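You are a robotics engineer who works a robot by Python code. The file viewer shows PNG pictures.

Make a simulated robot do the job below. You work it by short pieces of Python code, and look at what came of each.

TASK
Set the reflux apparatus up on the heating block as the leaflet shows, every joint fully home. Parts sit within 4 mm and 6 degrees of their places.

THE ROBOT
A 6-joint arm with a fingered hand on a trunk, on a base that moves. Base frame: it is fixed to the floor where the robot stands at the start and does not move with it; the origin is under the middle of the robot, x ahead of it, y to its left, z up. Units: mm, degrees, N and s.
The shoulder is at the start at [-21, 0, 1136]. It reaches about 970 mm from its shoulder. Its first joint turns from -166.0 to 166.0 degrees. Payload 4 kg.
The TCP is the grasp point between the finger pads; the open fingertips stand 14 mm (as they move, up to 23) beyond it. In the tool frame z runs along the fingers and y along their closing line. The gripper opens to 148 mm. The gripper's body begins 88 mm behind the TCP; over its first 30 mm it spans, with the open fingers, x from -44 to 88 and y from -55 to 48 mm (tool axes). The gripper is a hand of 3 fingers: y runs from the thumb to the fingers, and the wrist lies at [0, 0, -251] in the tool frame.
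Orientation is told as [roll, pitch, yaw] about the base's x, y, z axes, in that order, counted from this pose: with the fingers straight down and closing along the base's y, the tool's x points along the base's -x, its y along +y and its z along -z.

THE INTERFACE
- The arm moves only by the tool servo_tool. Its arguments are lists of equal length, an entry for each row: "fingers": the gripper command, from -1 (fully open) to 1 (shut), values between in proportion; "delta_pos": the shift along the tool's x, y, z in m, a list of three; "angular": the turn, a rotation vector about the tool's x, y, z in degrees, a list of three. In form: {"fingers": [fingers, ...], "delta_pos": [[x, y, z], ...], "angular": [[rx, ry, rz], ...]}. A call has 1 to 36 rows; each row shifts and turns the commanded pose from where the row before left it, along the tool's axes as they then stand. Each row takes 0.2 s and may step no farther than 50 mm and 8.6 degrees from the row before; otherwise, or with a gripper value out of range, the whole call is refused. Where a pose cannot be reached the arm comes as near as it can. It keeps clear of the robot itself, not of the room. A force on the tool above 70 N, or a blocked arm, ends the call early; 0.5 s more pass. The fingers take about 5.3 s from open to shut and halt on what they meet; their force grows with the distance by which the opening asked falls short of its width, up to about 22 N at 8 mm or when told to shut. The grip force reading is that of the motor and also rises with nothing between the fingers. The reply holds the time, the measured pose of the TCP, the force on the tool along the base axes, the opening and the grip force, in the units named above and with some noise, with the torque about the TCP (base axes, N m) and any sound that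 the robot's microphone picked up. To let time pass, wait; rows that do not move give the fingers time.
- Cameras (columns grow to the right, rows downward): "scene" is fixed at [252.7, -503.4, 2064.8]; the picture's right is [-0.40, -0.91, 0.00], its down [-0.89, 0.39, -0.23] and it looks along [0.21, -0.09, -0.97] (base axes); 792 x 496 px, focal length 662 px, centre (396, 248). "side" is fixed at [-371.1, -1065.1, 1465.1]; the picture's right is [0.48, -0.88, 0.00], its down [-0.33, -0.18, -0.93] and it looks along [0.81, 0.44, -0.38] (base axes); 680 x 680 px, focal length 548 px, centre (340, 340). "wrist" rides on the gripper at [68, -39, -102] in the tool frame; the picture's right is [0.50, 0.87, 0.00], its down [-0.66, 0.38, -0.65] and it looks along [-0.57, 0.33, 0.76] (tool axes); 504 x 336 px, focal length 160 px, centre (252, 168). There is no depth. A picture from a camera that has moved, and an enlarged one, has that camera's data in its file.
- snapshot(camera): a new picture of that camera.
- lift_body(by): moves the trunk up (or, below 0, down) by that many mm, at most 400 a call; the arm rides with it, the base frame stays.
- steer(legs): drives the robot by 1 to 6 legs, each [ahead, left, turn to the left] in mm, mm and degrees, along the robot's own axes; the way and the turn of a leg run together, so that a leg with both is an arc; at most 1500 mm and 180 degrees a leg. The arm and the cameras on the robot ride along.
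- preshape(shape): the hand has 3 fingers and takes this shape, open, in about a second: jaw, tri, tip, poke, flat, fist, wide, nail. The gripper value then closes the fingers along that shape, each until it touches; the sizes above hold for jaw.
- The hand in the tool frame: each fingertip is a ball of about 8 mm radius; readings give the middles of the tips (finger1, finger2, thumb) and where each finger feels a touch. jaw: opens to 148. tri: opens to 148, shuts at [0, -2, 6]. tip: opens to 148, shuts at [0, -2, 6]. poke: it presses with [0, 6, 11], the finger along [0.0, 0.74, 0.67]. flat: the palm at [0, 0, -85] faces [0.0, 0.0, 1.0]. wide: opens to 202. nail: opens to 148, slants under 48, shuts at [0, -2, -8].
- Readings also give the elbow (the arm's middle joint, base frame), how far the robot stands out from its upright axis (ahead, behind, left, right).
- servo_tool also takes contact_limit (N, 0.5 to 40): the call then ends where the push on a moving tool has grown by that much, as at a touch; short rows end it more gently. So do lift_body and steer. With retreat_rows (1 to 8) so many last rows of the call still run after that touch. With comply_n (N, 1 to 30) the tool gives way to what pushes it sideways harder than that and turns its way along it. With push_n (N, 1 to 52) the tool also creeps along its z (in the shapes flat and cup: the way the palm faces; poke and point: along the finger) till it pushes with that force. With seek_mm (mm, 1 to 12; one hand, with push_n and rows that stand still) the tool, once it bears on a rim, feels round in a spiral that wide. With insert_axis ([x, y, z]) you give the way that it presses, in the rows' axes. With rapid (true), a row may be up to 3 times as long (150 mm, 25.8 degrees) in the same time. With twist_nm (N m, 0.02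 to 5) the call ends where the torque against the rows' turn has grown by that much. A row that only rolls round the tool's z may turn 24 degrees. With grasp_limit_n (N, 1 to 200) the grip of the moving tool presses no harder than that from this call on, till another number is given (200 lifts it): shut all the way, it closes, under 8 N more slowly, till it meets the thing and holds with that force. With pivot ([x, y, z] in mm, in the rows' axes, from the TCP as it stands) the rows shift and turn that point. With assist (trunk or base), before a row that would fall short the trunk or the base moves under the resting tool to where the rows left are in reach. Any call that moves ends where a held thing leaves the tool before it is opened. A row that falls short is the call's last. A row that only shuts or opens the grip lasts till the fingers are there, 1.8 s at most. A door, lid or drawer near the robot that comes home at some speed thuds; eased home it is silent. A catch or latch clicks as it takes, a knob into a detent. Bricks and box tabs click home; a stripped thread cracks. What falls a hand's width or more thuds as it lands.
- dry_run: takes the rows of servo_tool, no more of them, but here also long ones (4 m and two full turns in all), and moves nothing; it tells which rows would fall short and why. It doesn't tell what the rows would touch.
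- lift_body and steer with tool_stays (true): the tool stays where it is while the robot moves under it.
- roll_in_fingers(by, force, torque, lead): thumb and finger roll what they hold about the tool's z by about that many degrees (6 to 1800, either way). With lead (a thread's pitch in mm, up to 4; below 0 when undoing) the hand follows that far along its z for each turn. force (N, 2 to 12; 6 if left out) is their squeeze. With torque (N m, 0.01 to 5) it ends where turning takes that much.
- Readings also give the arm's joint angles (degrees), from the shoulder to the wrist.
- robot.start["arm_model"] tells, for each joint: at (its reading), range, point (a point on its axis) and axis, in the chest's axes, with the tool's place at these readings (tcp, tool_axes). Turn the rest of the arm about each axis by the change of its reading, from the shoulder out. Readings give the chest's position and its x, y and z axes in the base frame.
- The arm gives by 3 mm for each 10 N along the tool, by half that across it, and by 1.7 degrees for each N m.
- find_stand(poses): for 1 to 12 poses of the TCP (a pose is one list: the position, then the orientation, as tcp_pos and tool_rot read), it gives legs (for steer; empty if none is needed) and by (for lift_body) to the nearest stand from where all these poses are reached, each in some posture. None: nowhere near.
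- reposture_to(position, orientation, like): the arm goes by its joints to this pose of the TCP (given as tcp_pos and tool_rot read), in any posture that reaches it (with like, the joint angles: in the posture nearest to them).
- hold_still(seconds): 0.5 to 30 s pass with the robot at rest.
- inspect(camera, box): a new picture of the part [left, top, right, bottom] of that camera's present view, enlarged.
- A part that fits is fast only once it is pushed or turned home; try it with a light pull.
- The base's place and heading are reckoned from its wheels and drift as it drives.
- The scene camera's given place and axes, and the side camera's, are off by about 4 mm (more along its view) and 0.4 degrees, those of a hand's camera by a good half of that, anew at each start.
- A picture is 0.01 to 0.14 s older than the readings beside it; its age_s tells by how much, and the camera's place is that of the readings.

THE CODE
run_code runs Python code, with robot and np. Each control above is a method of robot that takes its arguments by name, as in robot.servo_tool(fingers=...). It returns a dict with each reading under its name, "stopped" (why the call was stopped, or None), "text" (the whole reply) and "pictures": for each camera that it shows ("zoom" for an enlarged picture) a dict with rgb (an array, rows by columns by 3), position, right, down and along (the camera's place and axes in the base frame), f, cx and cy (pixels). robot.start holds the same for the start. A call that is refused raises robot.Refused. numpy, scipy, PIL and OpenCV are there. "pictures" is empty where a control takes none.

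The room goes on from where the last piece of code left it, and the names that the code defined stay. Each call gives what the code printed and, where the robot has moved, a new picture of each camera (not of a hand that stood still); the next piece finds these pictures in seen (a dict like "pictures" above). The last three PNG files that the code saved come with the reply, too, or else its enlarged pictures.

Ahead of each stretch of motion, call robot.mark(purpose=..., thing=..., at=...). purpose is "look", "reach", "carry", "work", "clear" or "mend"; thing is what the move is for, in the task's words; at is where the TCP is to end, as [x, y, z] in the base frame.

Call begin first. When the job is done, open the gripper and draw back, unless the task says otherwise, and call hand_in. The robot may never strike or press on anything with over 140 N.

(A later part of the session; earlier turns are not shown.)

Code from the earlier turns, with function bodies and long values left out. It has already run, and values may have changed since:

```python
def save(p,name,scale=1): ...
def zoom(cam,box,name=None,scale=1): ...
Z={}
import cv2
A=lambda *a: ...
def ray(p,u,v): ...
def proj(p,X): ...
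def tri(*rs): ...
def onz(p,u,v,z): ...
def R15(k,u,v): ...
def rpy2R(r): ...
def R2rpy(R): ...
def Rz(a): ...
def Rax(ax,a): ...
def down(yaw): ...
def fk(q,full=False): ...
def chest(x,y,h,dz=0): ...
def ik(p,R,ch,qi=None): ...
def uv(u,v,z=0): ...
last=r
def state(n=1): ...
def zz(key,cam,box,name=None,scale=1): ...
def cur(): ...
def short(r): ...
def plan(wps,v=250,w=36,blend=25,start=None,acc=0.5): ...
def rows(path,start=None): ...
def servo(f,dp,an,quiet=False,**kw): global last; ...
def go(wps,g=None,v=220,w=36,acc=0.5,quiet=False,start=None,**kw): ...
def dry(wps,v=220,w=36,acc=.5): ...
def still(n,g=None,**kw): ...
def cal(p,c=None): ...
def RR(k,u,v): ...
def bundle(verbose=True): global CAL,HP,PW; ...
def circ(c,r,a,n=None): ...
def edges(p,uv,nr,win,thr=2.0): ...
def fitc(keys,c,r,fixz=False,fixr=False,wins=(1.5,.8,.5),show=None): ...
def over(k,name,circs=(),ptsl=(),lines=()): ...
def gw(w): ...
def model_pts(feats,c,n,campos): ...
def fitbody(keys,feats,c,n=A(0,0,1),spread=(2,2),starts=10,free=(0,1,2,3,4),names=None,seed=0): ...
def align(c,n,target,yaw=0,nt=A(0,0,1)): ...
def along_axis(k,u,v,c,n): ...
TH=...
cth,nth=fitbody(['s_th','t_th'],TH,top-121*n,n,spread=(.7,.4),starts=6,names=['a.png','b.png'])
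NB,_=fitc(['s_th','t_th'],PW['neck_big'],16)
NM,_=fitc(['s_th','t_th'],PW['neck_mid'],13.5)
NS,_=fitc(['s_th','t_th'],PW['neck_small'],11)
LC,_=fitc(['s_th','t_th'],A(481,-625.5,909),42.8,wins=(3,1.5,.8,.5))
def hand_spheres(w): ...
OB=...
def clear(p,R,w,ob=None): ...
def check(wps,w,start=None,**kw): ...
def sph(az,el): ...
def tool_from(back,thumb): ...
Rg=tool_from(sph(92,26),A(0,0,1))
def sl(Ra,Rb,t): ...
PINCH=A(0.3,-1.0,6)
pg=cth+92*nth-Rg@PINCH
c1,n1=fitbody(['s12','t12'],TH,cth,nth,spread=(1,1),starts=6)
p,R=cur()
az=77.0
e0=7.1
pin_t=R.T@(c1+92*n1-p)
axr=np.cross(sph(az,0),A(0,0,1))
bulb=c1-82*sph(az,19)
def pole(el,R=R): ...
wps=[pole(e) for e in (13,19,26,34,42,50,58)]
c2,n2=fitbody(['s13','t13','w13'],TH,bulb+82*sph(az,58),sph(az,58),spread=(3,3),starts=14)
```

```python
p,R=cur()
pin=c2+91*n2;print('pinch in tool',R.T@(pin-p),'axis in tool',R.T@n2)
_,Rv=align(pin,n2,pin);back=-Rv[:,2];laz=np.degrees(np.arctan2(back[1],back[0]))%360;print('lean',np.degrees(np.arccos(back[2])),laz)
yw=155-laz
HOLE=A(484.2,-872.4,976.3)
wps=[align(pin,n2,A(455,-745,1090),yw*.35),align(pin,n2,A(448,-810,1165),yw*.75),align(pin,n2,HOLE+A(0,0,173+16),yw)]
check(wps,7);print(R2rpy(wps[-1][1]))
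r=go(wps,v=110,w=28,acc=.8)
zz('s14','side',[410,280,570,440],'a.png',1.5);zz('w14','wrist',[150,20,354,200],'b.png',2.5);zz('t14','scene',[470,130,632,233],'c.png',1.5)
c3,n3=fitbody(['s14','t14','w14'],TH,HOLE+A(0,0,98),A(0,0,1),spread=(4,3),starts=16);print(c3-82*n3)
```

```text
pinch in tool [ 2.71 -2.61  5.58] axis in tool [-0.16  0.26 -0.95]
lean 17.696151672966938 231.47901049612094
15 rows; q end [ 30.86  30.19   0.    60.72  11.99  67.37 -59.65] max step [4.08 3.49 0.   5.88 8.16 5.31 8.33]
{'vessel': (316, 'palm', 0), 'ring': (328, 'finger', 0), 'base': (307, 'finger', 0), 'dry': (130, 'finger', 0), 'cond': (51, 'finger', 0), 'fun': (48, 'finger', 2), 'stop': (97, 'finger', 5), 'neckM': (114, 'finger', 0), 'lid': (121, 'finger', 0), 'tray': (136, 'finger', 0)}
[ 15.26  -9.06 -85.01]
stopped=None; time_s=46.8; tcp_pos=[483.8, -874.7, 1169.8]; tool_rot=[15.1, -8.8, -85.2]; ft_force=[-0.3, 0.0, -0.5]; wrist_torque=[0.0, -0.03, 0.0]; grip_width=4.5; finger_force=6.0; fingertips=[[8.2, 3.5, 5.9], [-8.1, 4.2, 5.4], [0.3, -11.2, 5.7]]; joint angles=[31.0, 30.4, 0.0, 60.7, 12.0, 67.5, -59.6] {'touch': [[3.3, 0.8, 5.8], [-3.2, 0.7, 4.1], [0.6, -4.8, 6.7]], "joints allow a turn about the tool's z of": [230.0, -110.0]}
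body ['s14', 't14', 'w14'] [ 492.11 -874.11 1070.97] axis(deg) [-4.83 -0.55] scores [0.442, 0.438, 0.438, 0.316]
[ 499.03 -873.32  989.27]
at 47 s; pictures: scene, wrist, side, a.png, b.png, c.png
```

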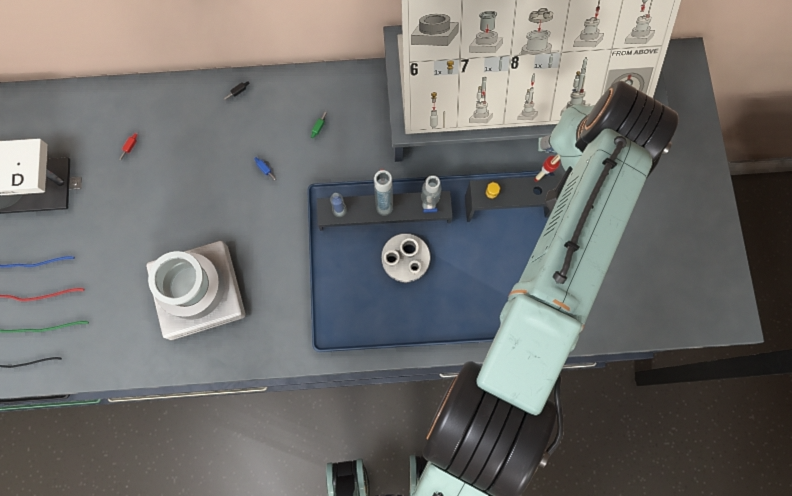

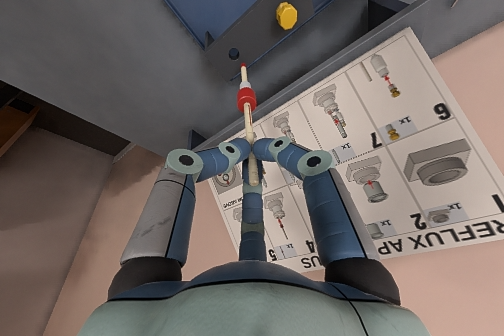

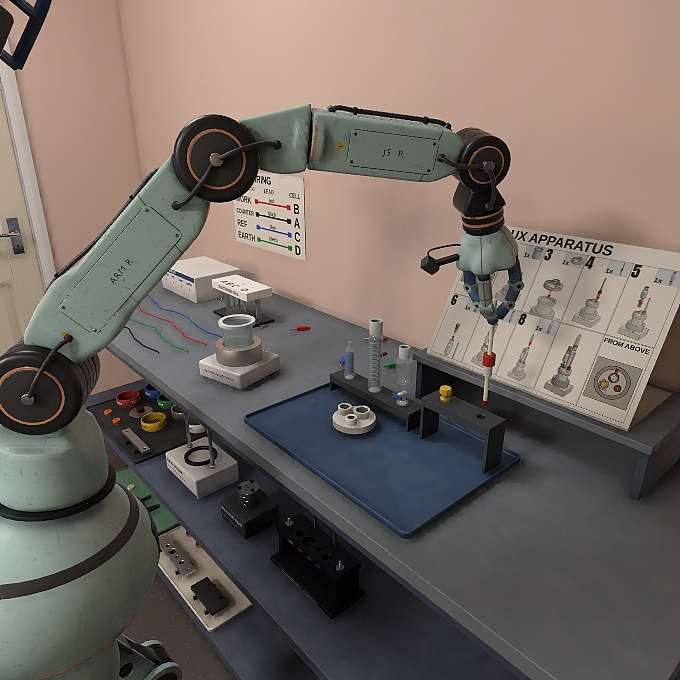

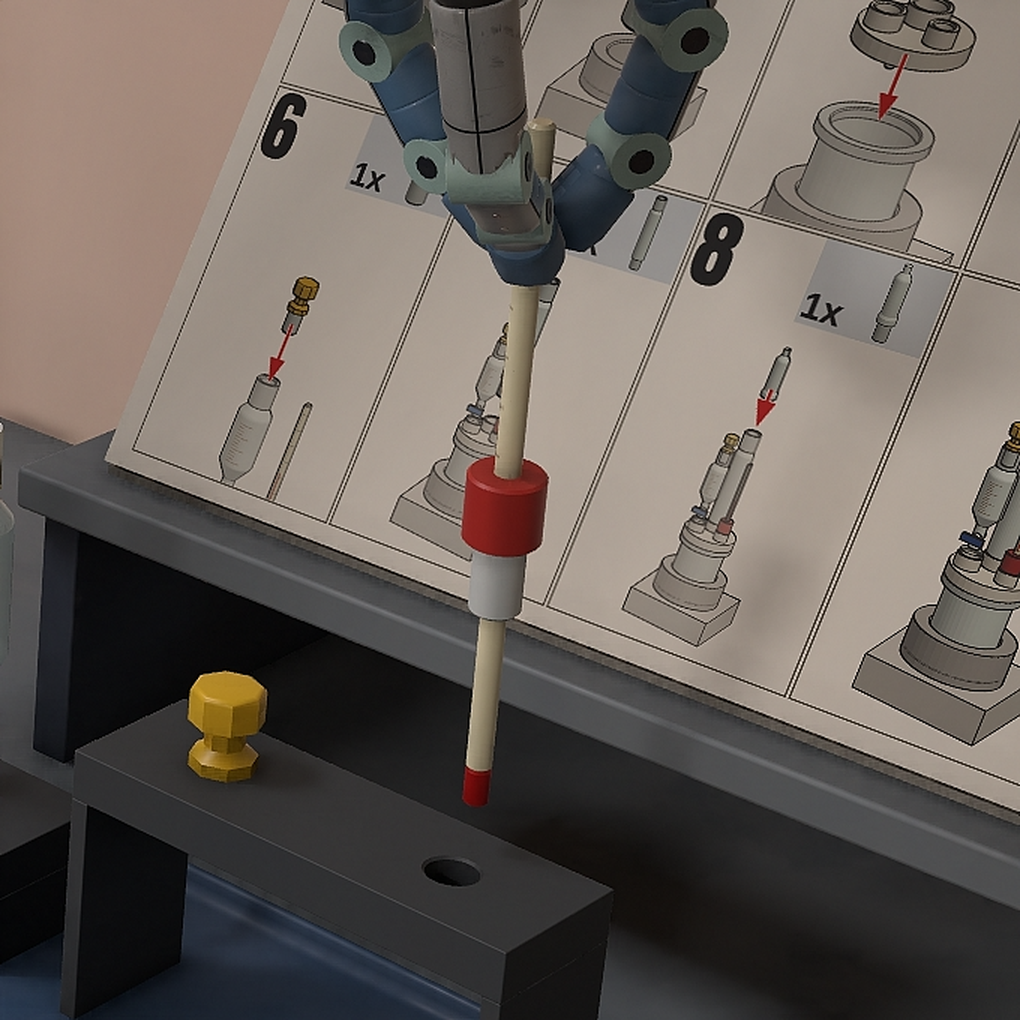

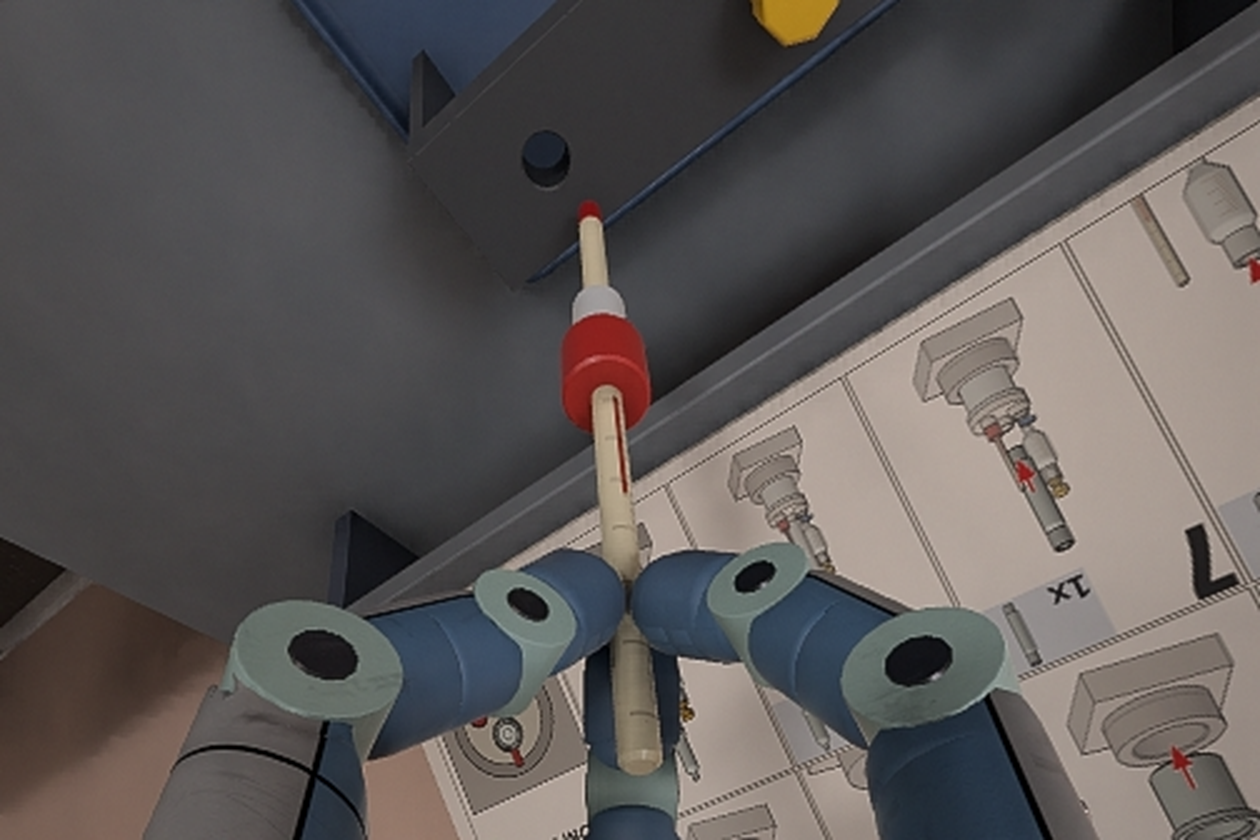

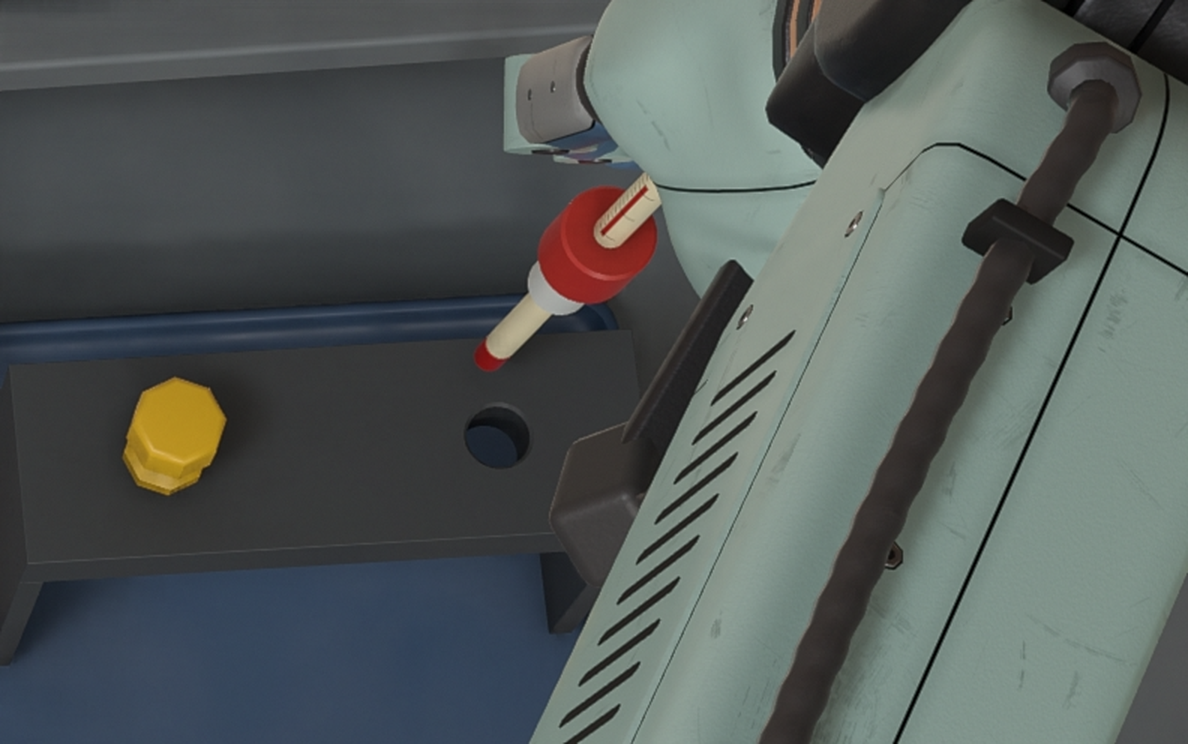

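```python
r=go([align(c3-82*n3,n3,HOLE+A(-1,0,3))],v=40,w=12,acc=.4)
zz('s15','side',[410,290,570,450],'a.png',1.5);zz('w15','wrist',[150,20,354,200],None,2.5);zz('t15','scene',[470,130,632,233],'c.png',1.5)
c3,n3=fitbody(['s15','t15','w15'],TH,HOLE+A(0,0,85),A(0,0,1),spread=(2,1),starts=8);print(c3-82*n3-HOLE)
```

```text
stopped=None; time_s=48.3; tcp_pos=[483.4, -873.0, 1161.1]; tool_rot=[10.4, -9.0, -84.4]; ft_force=[0.3, 1.0, -0.7]; wrist_torque=[0.0, 0.02, 0.0]; grip_width=4.7; finger_force=7.2; fingertips=[[8.2, 3.5, 5.9], [-8.1, 4.2, 5.4], [0.0, -10.0, 5.8]]; joint angles=[29.2, 32.0, 0.0, 58.6, 7.2, 70.0, -56.8] {'touch': [[2.4, 0.2, 6.1], [-3.4, 0.6, 3.7], [0.9, -5.1, 7.2]], "joints allow a turn about the tool's z of": [230.0, -110.0]}
body ['s15', 't15', 'w15'] [ 485.28 -871.64 1062.84] axis(deg) [-0.65 -0.12] scores [0.435, 0.435, 0.435, 0.435]
[2.01 0.94 4.55]
at 48 s; pictures: scene, wrist, side, a.png, c.png
```

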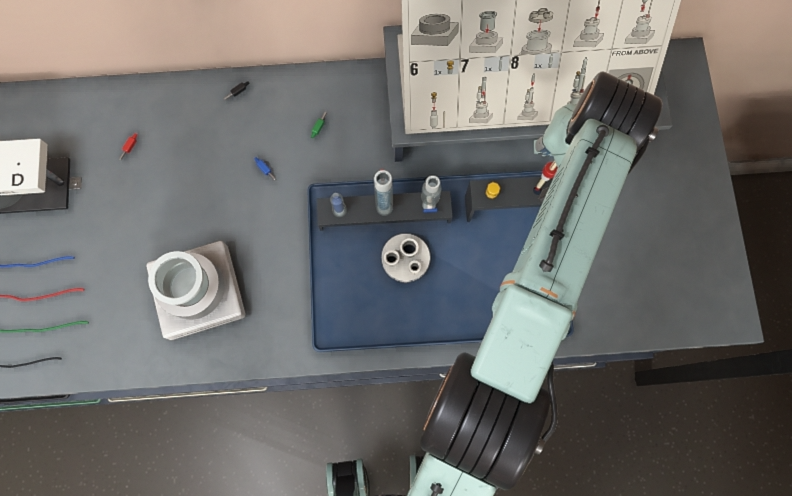

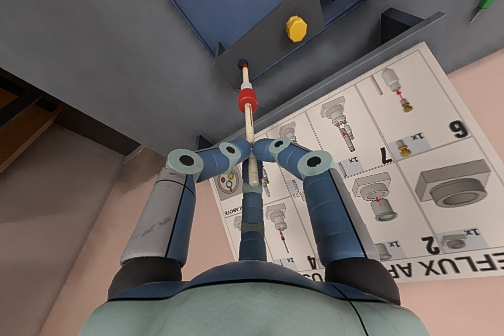

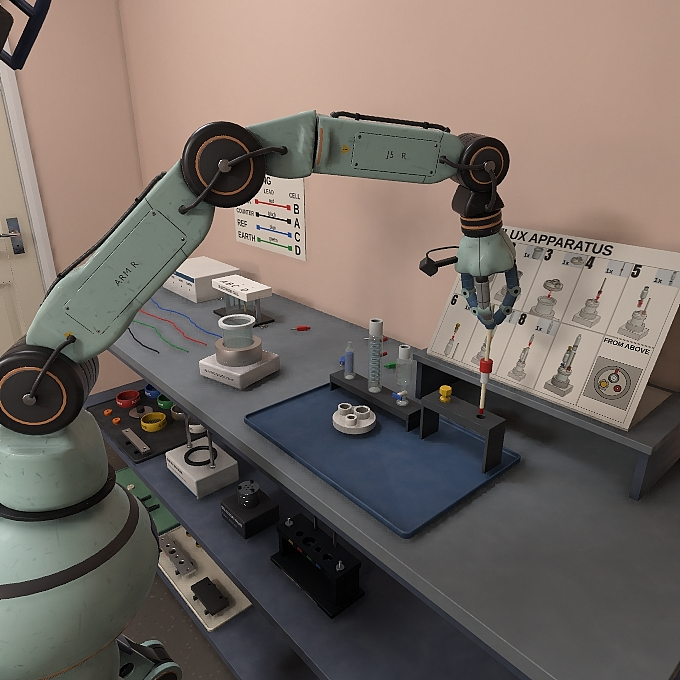

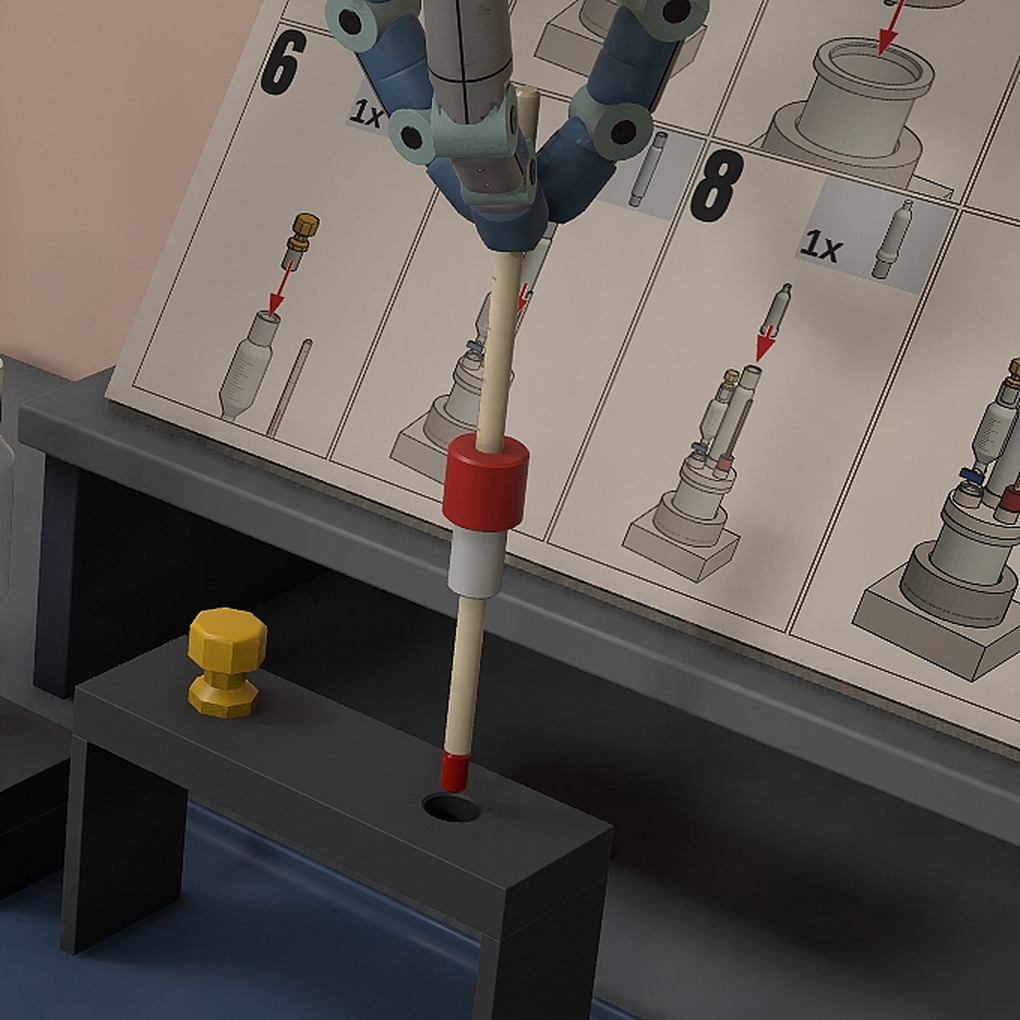

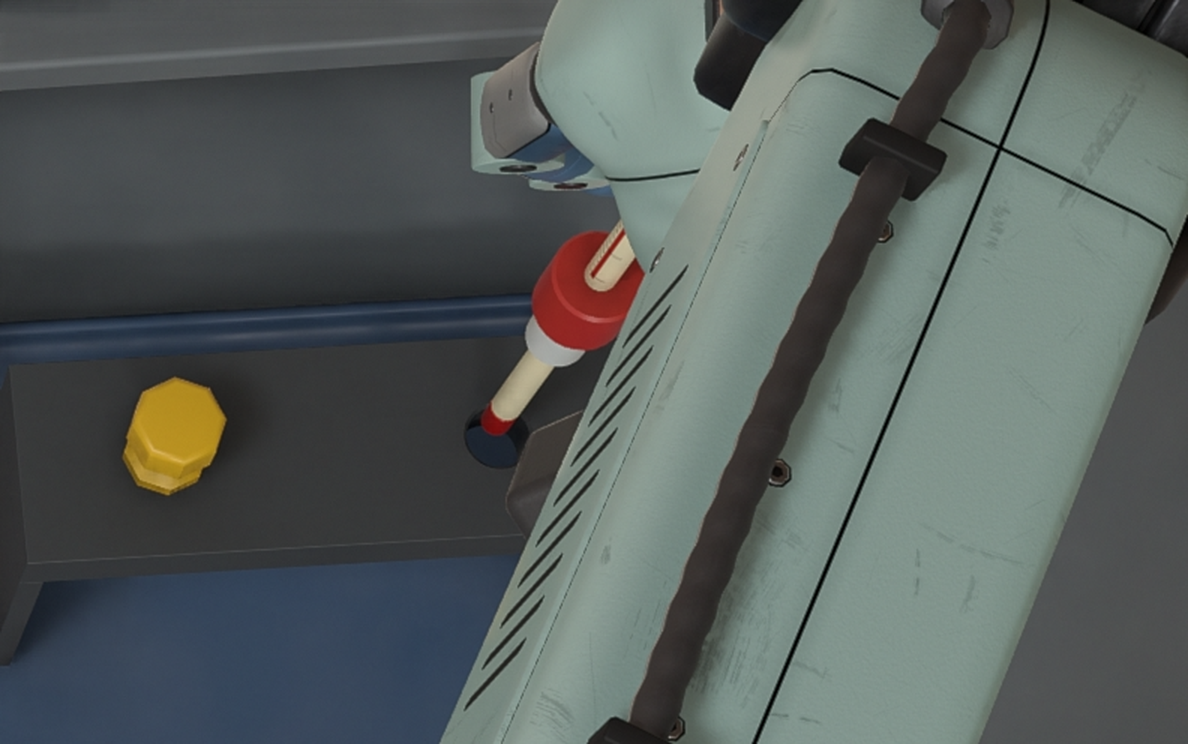

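```python
b=c3-82*n3
w1=align(b,n3,HOLE+A(-.3,0,0));w2=align(b,n3,HOLE+A(-.3,0,-58))
r=go([(*w1,15),(*w2,50)],acc=.3)
zz('s16','side',[420,325,550,455],'a.png',1.5);zz('w16','wrist',[190,40,316,140],'b.png',2.5);zz('t16','scene',[480,140,612,223],None,1.5)
c3,n3=fitbody(['s16','t16','w16'],TH,HOLE+A(0,0,24),A(0,0,1),spread=(1.5,1),starts=8);print(c3-20*n3-HOLE)
fitc(['w16'],HOLE-A(0,0,.6),7.5,fixz=True,fixr=True)
```

```text
stopped=None; time_s=50.5; tcp_pos=[484.7, -873.4, 1099.1]; tool_rot=[9.8, -9.2, -84.3]; ft_force=[0.3, 0.1, -0.9]; wrist_torque=[-0.02, -0.02, 0.04]; grip_width=5.0; finger_force=7.6; fingertips=[[8.2, 3.5, 5.9], [-7.2, 3.7, 4.5], [0.0, -10.0, 5.8]]; joint angles=[28.6, 33.4, 0.0, 66.4, 6.8, 61.1, -57.3] {'touch': [[4.1, 0.6, 5.3], [-2.6, 0.4, 4.2], [0.3, -4.5, 6.5]], "joints allow a turn about the tool's z of": [230.0, -110.0]}
body ['s16', 't16', 'w16'] [ 483.85 -875.11 1001.31] axis(deg) [-0.38  1.6 ] scores [0.281, 0.278, 0.277, 0.265]
[-0.22 -3.27  5.01]
circle ['w16'] [ 483.02 -872.05  975.7     7.5 ] med res 0.18 n 74
at 50 s; pictures: scene, wrist, side, a.png, b.png
```

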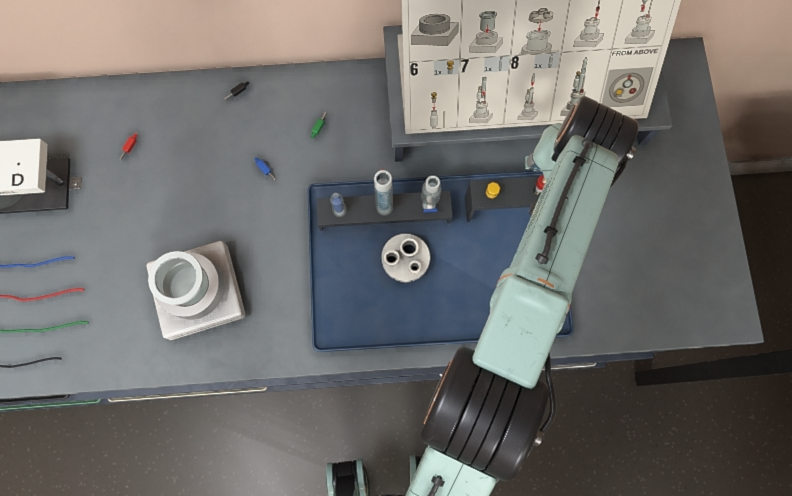

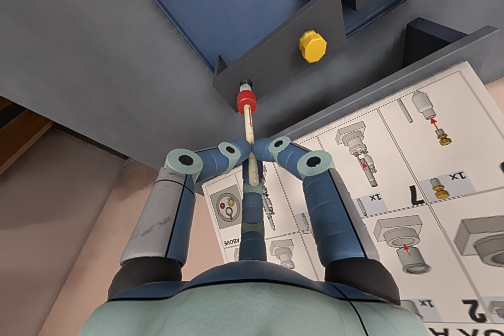

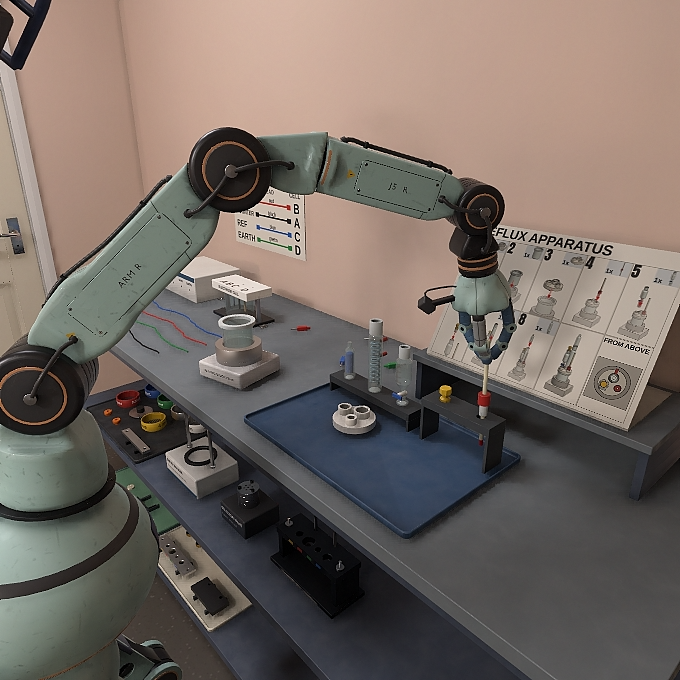

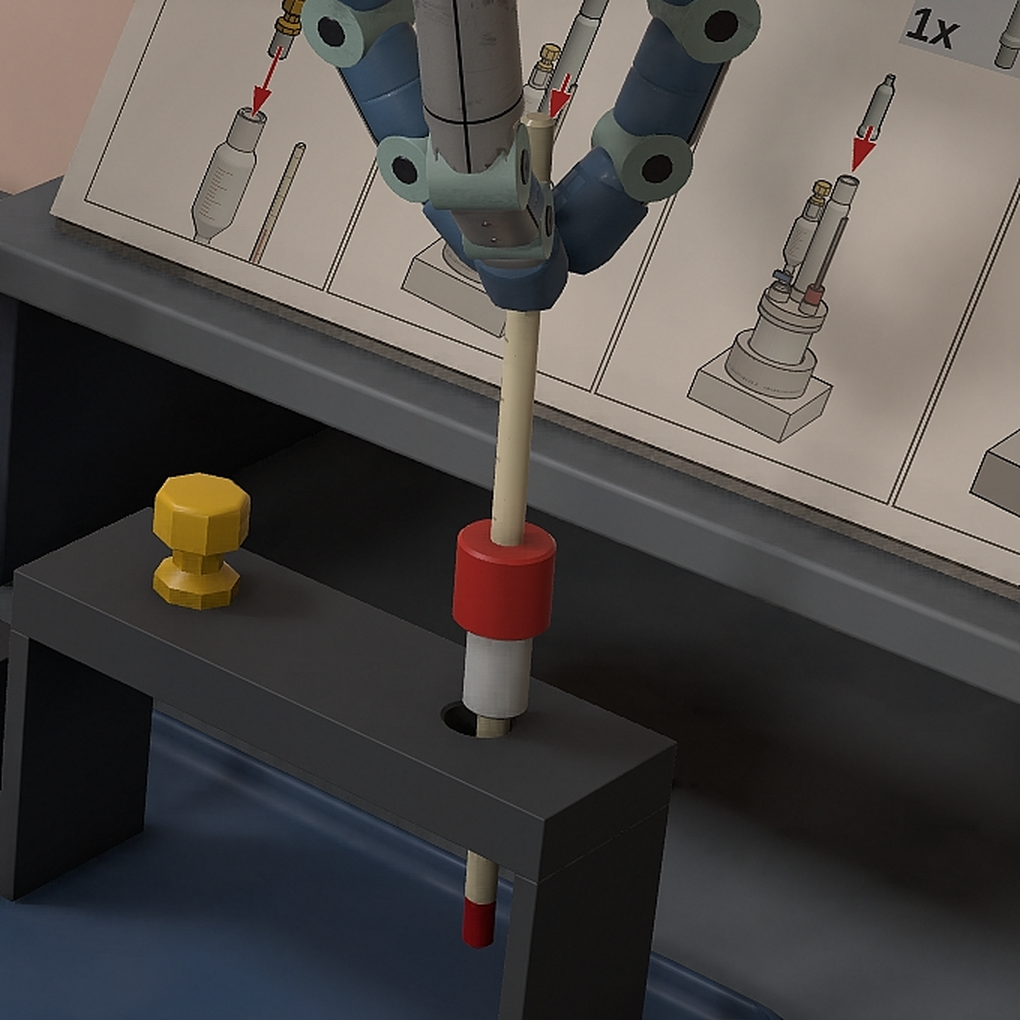

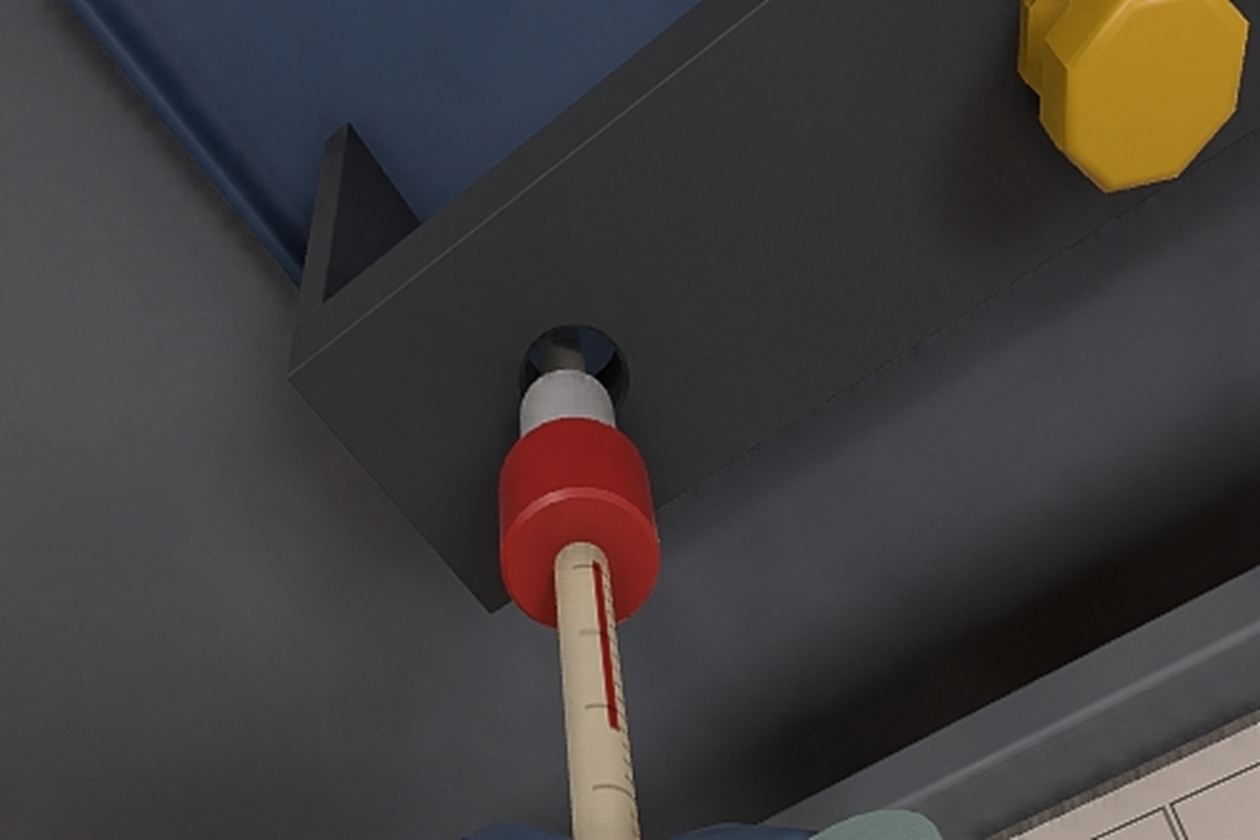

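```python
b=c3-20*n3
w1=align(b,n3,HOLE+A(-.5,.5,2));w2=align(b,n3,HOLE+A(-.5,.3,-20.5))
r=go([(*w1,8),(*w2,18)],acc=.2,w=5,contact_limit=2.5)
zz('s17','side',[420,325,550,455],'a.png',1.5);zz('w17','wrist',[190,40,316,140],'b.png',2.5);zz('t17','scene',[480,140,612,223],None,1.5)
c4,n4=fitbody(['s17','t17','w17'],TH,A(HOLE[0],HOLE[1],last['tcp_pos'][2]-98),A(0,0,1),spread=(1.5,1),starts=8);print(c4-HOLE)
```

```text
stopped=None; time_s=52.8; tcp_pos=[485.0, -872.3, 1071.7]; tool_rot=[9.6, -7.3, -84.3]; ft_force=[0.3, 0.9, -0.2]; wrist_torque=[-0.01, 0.0, 0.01]; grip_width=5.2; finger_force=8.1; fingertips=[[8.2, 3.5, 5.9], [-7.6, 3.8, 4.9], [0.0, -10.0, 5.8]]; joint angles=[28.7, 35.4, 0.0, 66.8, 7.9, 60.3, -57.9] {'touch': [[3.5, 1.0, 5.8], [-2.7, 1.3, 4.0], [1.1, -5.1, 6.2]], "joints allow a turn about the tool's z of": [230.0, -110.0]}
body ['s17', 't17', 'w17'] [ 482.92 -872.33  975.01] axis(deg) [0.05 0.17] scores [0.265, 0.259, 0.258, 0.257]
[-1.28  0.07 -1.29]
at 53 s; pictures: scene, wrist, side, a.png, b.png
```

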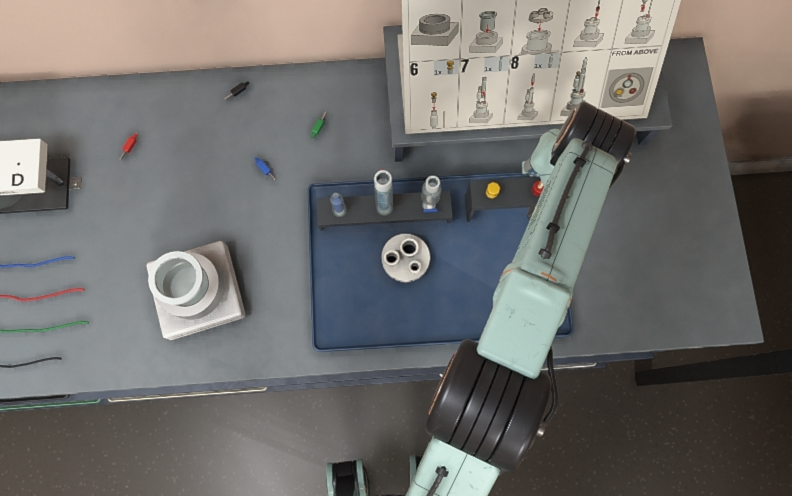

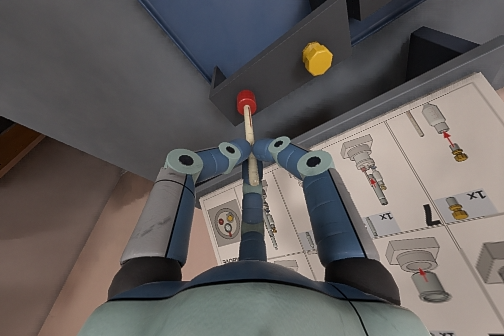

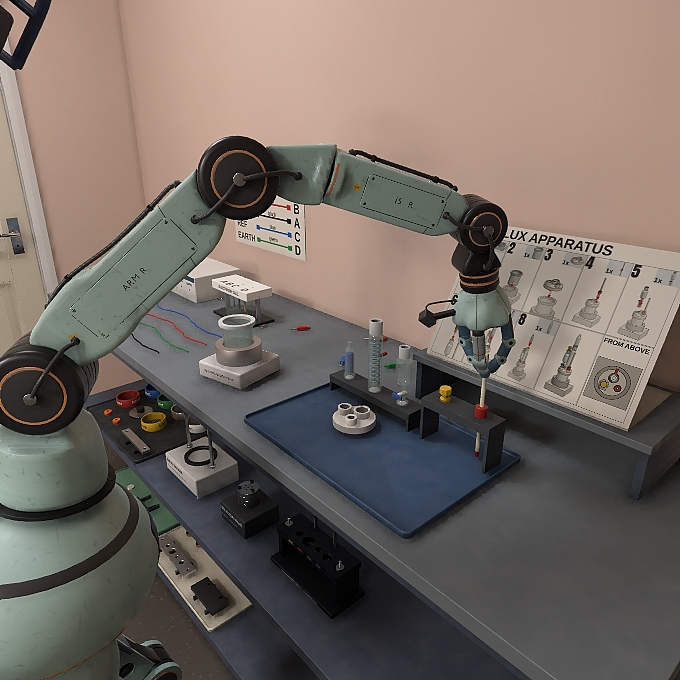

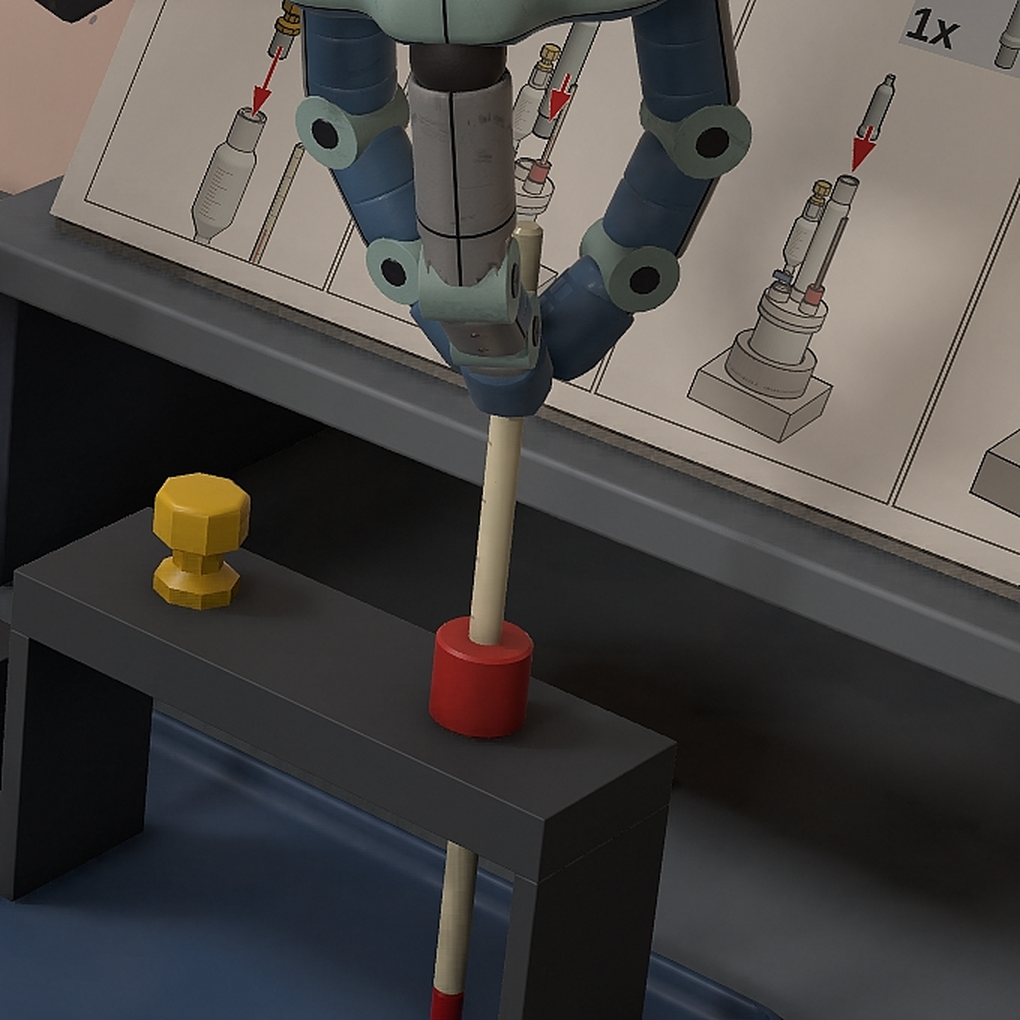

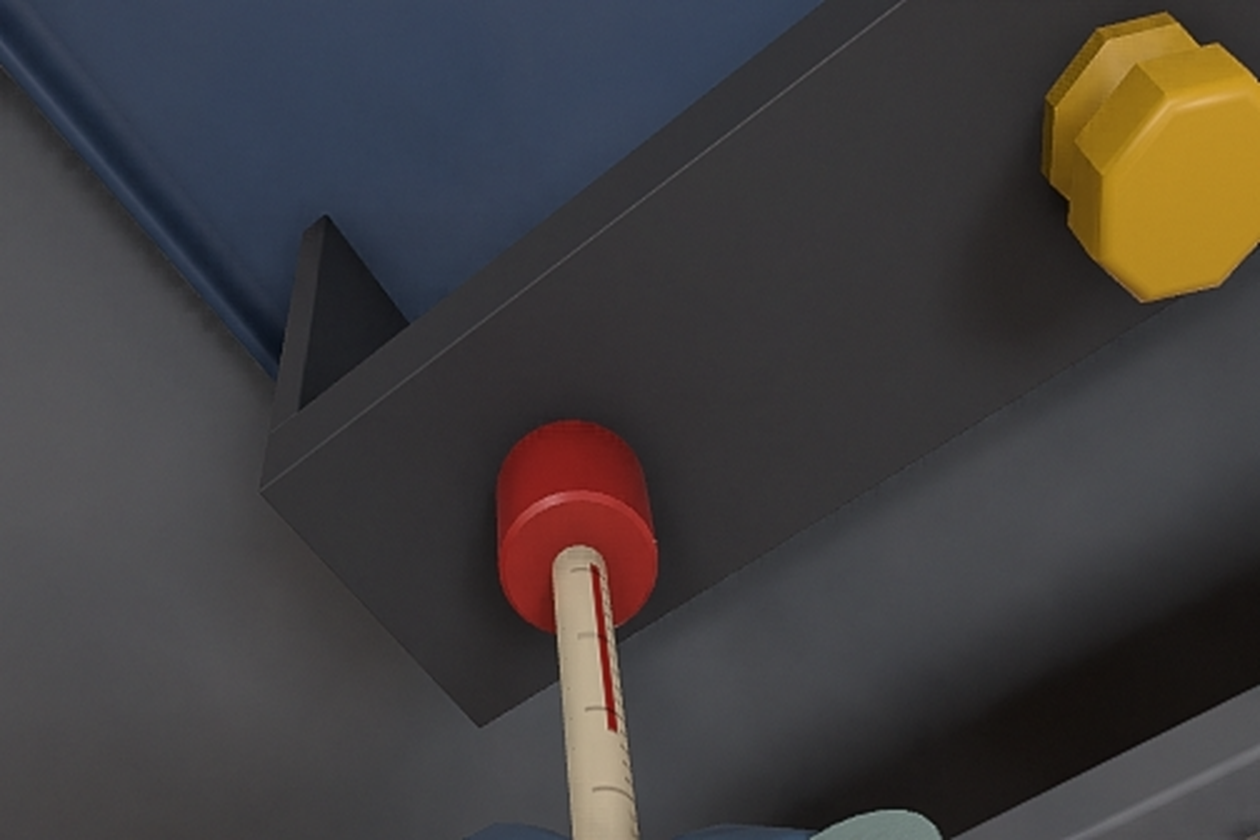

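```python
def line_az(k,a,b,z,win=4):
    p=cal(Z[k]);s=p['scale'];a=A(*a)/s;b=A(*b)/s;u=a+np.linspace(0,1,60)[:,None]*(b-a);t=(b-a)/np.linalg.norm(b-a);nr=np.tile([t[1],-t[0]],(60,1))
    e,ok=edges(p,u,nr,win,1.0);P=np.array([onz(p,*q,z) for q in e[ok]])[:,:2].astype('float32')
    vx,vy,_,_=cv2.fitLine(P,cv2.DIST_L1,0,.01,.01).ravel();return (np.degrees(np.arctan2(vy,vx))+45)%90-45
print('block',[round(float(line_az('t_blk',a,b,920)),2) for a,b in [((275,205),(705,76)),((252,250),(352,670)),((780,135),(885,535)),((425,708),(865,573))]])
print('rack',line_az('t_rack',(60,582),(1150,517),926),line_az('t_rack2',(270,474),(1010,431),976),'tap',line_az('t_rack',(982,468),(1092,462),940,2))
zz('s18','side',[303,370,403,470],None,1.5);zz('t18','scene',[340,215,472,298],'a.png',1.5)
NB,_=fitc(['s18','t18'],NB,16);NM,_=fitc(['s18','t18'],NM,13.5);NS,_=fitc(['s18','t18'],NS,11.1);LC,_=fitc(['s18','t18'],LC,42.8)
for q in (NB,NM,NS): d=q-LC;print(np.linalg.norm(d[:2]),np.degrees(np.arctan2(d[1],d[0])))
for k,u,v in (('w8',632,505),('w9',638,594)):
    o,d=RR(k,u,v);o=Z[k]['R'].T@(o-Z[k]['tcp']);d=Z[k]['R'].T@d
    for t in np.arange(100,200,.25):
        q=o+t*d
        if q[0]<0 and np.hypot(q[0]-.6,q[1]+2.5)>33.5: print('spot',q);break
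```

```text
block [-6.39, -6.39, -6.35, -6.42]
rack -20.342133 -20.317879 tap -20.53093
circle ['s18', 't18'] [ 492.67 -636.08  922.54   16.05] med res 0.06 n 235
circle ['s18', 't18'] [ 488.34 -599.92  922.55   13.53] med res 0.06 n 236
circle ['s18', 't18'] [ 456.84 -630.54  922.54   11.09] med res 0.07 n 230
circle ['s18', 't18'] [ 481.81 -624.37  908.36   42.75] med res 0.06 n 218
15.973226493741757 -47.16189042564845
25.30419770461383 75.06142339312194
25.725450517824164 -166.11640064048373
spot [-27.88  15.18   4.86]
spot [-27.12  16.38   5.06]
at 53 s; pictures: a.png
```

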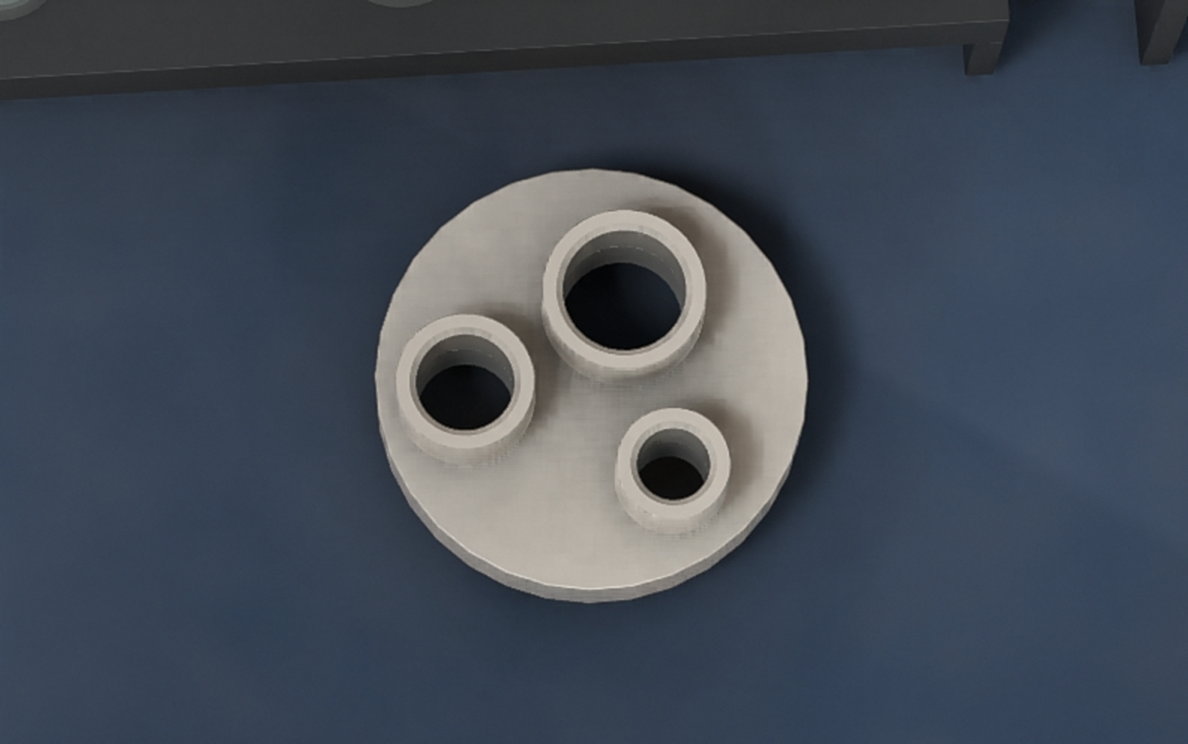

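```python
BY=-6.4
OB['therm']=((483.8,-872.4),3.5,1098);OB['rack1']=((575.6,-624.4),25,926.2);OB['rack1b']=((562,-662),25,926.2);OB['tray']=((480,-620),400,887.2)
p,R=cur()
robot.mark(purpose='clear',thing='thermometer',at=(p+A(0,0,50)).tolist())
r=still(1,gw(26))
p,R=cur();Rl=down(-124);pl=A(LC[0],LC[1],903.5)-Rl@A(.5,-2.5,0)
wps=[(p+A(-2,1,52),None,110),(A(440,-760,1105),sl(R,Rl,.5)),(pl+A(0,0,70),Rl),(pl+A(0,0,30),Rl,80)]
check(wps,lambda i:min(104,26+i*5.6))
robot.mark(purpose='reach',thing='three-neck lid',at=pl.tolist())
r=go(wps,g=gw(104),v=170)
zz('s19','side',[293,340,423,470],'a.png',1.5);zz('w19','wrist',[160,70,344,200],'b.png',2.5)
fitc(['w19'],LC,42.8,fixz=True,wins=(2,1,.5));fitc(['w19'],NB,16,fixz=True,wins=(2,1,.5));fitc(['w19'],NS,11.1,fixz=True,wins=(2,1,.5));print(pl)
```

```text
stopped=None; time_s=54.0; tcp_pos=[485.0, -872.3, 1072.0]; tool_rot=[9.6, -7.3, -84.3]; ft_force=[0.3, -0.2, 0.6]; wrist_torque=[0.01, -0.02, 0.04]; grip_width=25.1; finger_force=0.0; fingertips=[[18.2, 10.5, 5.6], [-17.8, 9.7, 5.9], [0.0, -20.3, 6.6]]; joint angles=[28.7, 35.4, 0.0, 66.8, 7.9, 60.3, -57.9] {'mean force': [0.14, 0.03, 0.06], "joints allow a turn about the tool's z of": [230.0, -110.0]}
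15 rows; q end [  7.41  29.85   0.   100.48   1.33  42.76   5.5 ] max step [3.81 4.26 0.   7.9  1.37 3.25 9.  ]
{'vessel': (228, 'cam', 13), 'ring': (228, 'cam', 14), 'base': (205, 'cam', 14), 'dry': (52, 'finger', 14), 'cond': (15, 'finger', 13), 'fun': (28, 'palm', 13), 'stop': (64, 'finger', 8), 'neckM': (26, 'finger', 12), 'lid': (16, 'finger', 14), 'tray': (32, 'finger', 14), 'therm': (7, 'finger', 0), 'rack1': (12, 'finger', 14), 'rack1b': (33, 'finger', 13)}
stopped=None; time_s=57.7; tcp_pos=[484.7, -626.3, 934.0]; tool_rot=[0.0, -0.3, -124.0]; ft_force=[-0.4, 0.9, -0.5]; wrist_torque=[0.0, -0.01, 0.01]; grip_width=102.7; finger_force=0.1; fingertips=[[51.6, 30.0, 5.6], [-52.5, 29.7, 6.4], [0.2, -60.2, 6.9]]; joint angles=[7.3, 29.9, 0.0, 100.5, 0.9, 42.8, 6.0] {"joints allow a turn about the tool's z of": [160.0, -170.0]}
circle ['w19'] [ 482.09 -622.37  908.36   42.69] med res 0.09 n 109
circle ['w19'] [ 492.85 -635.72  922.54   14.53] med res 0.15 n 79
circle ['w19'] [ 457.14 -628.44  922.54   11.11] med res 0.08 n 113
[ 483.61 -626.18  903.5 ]
at 58 s; pictures: scene, wrist, side, a.png, b.png
```

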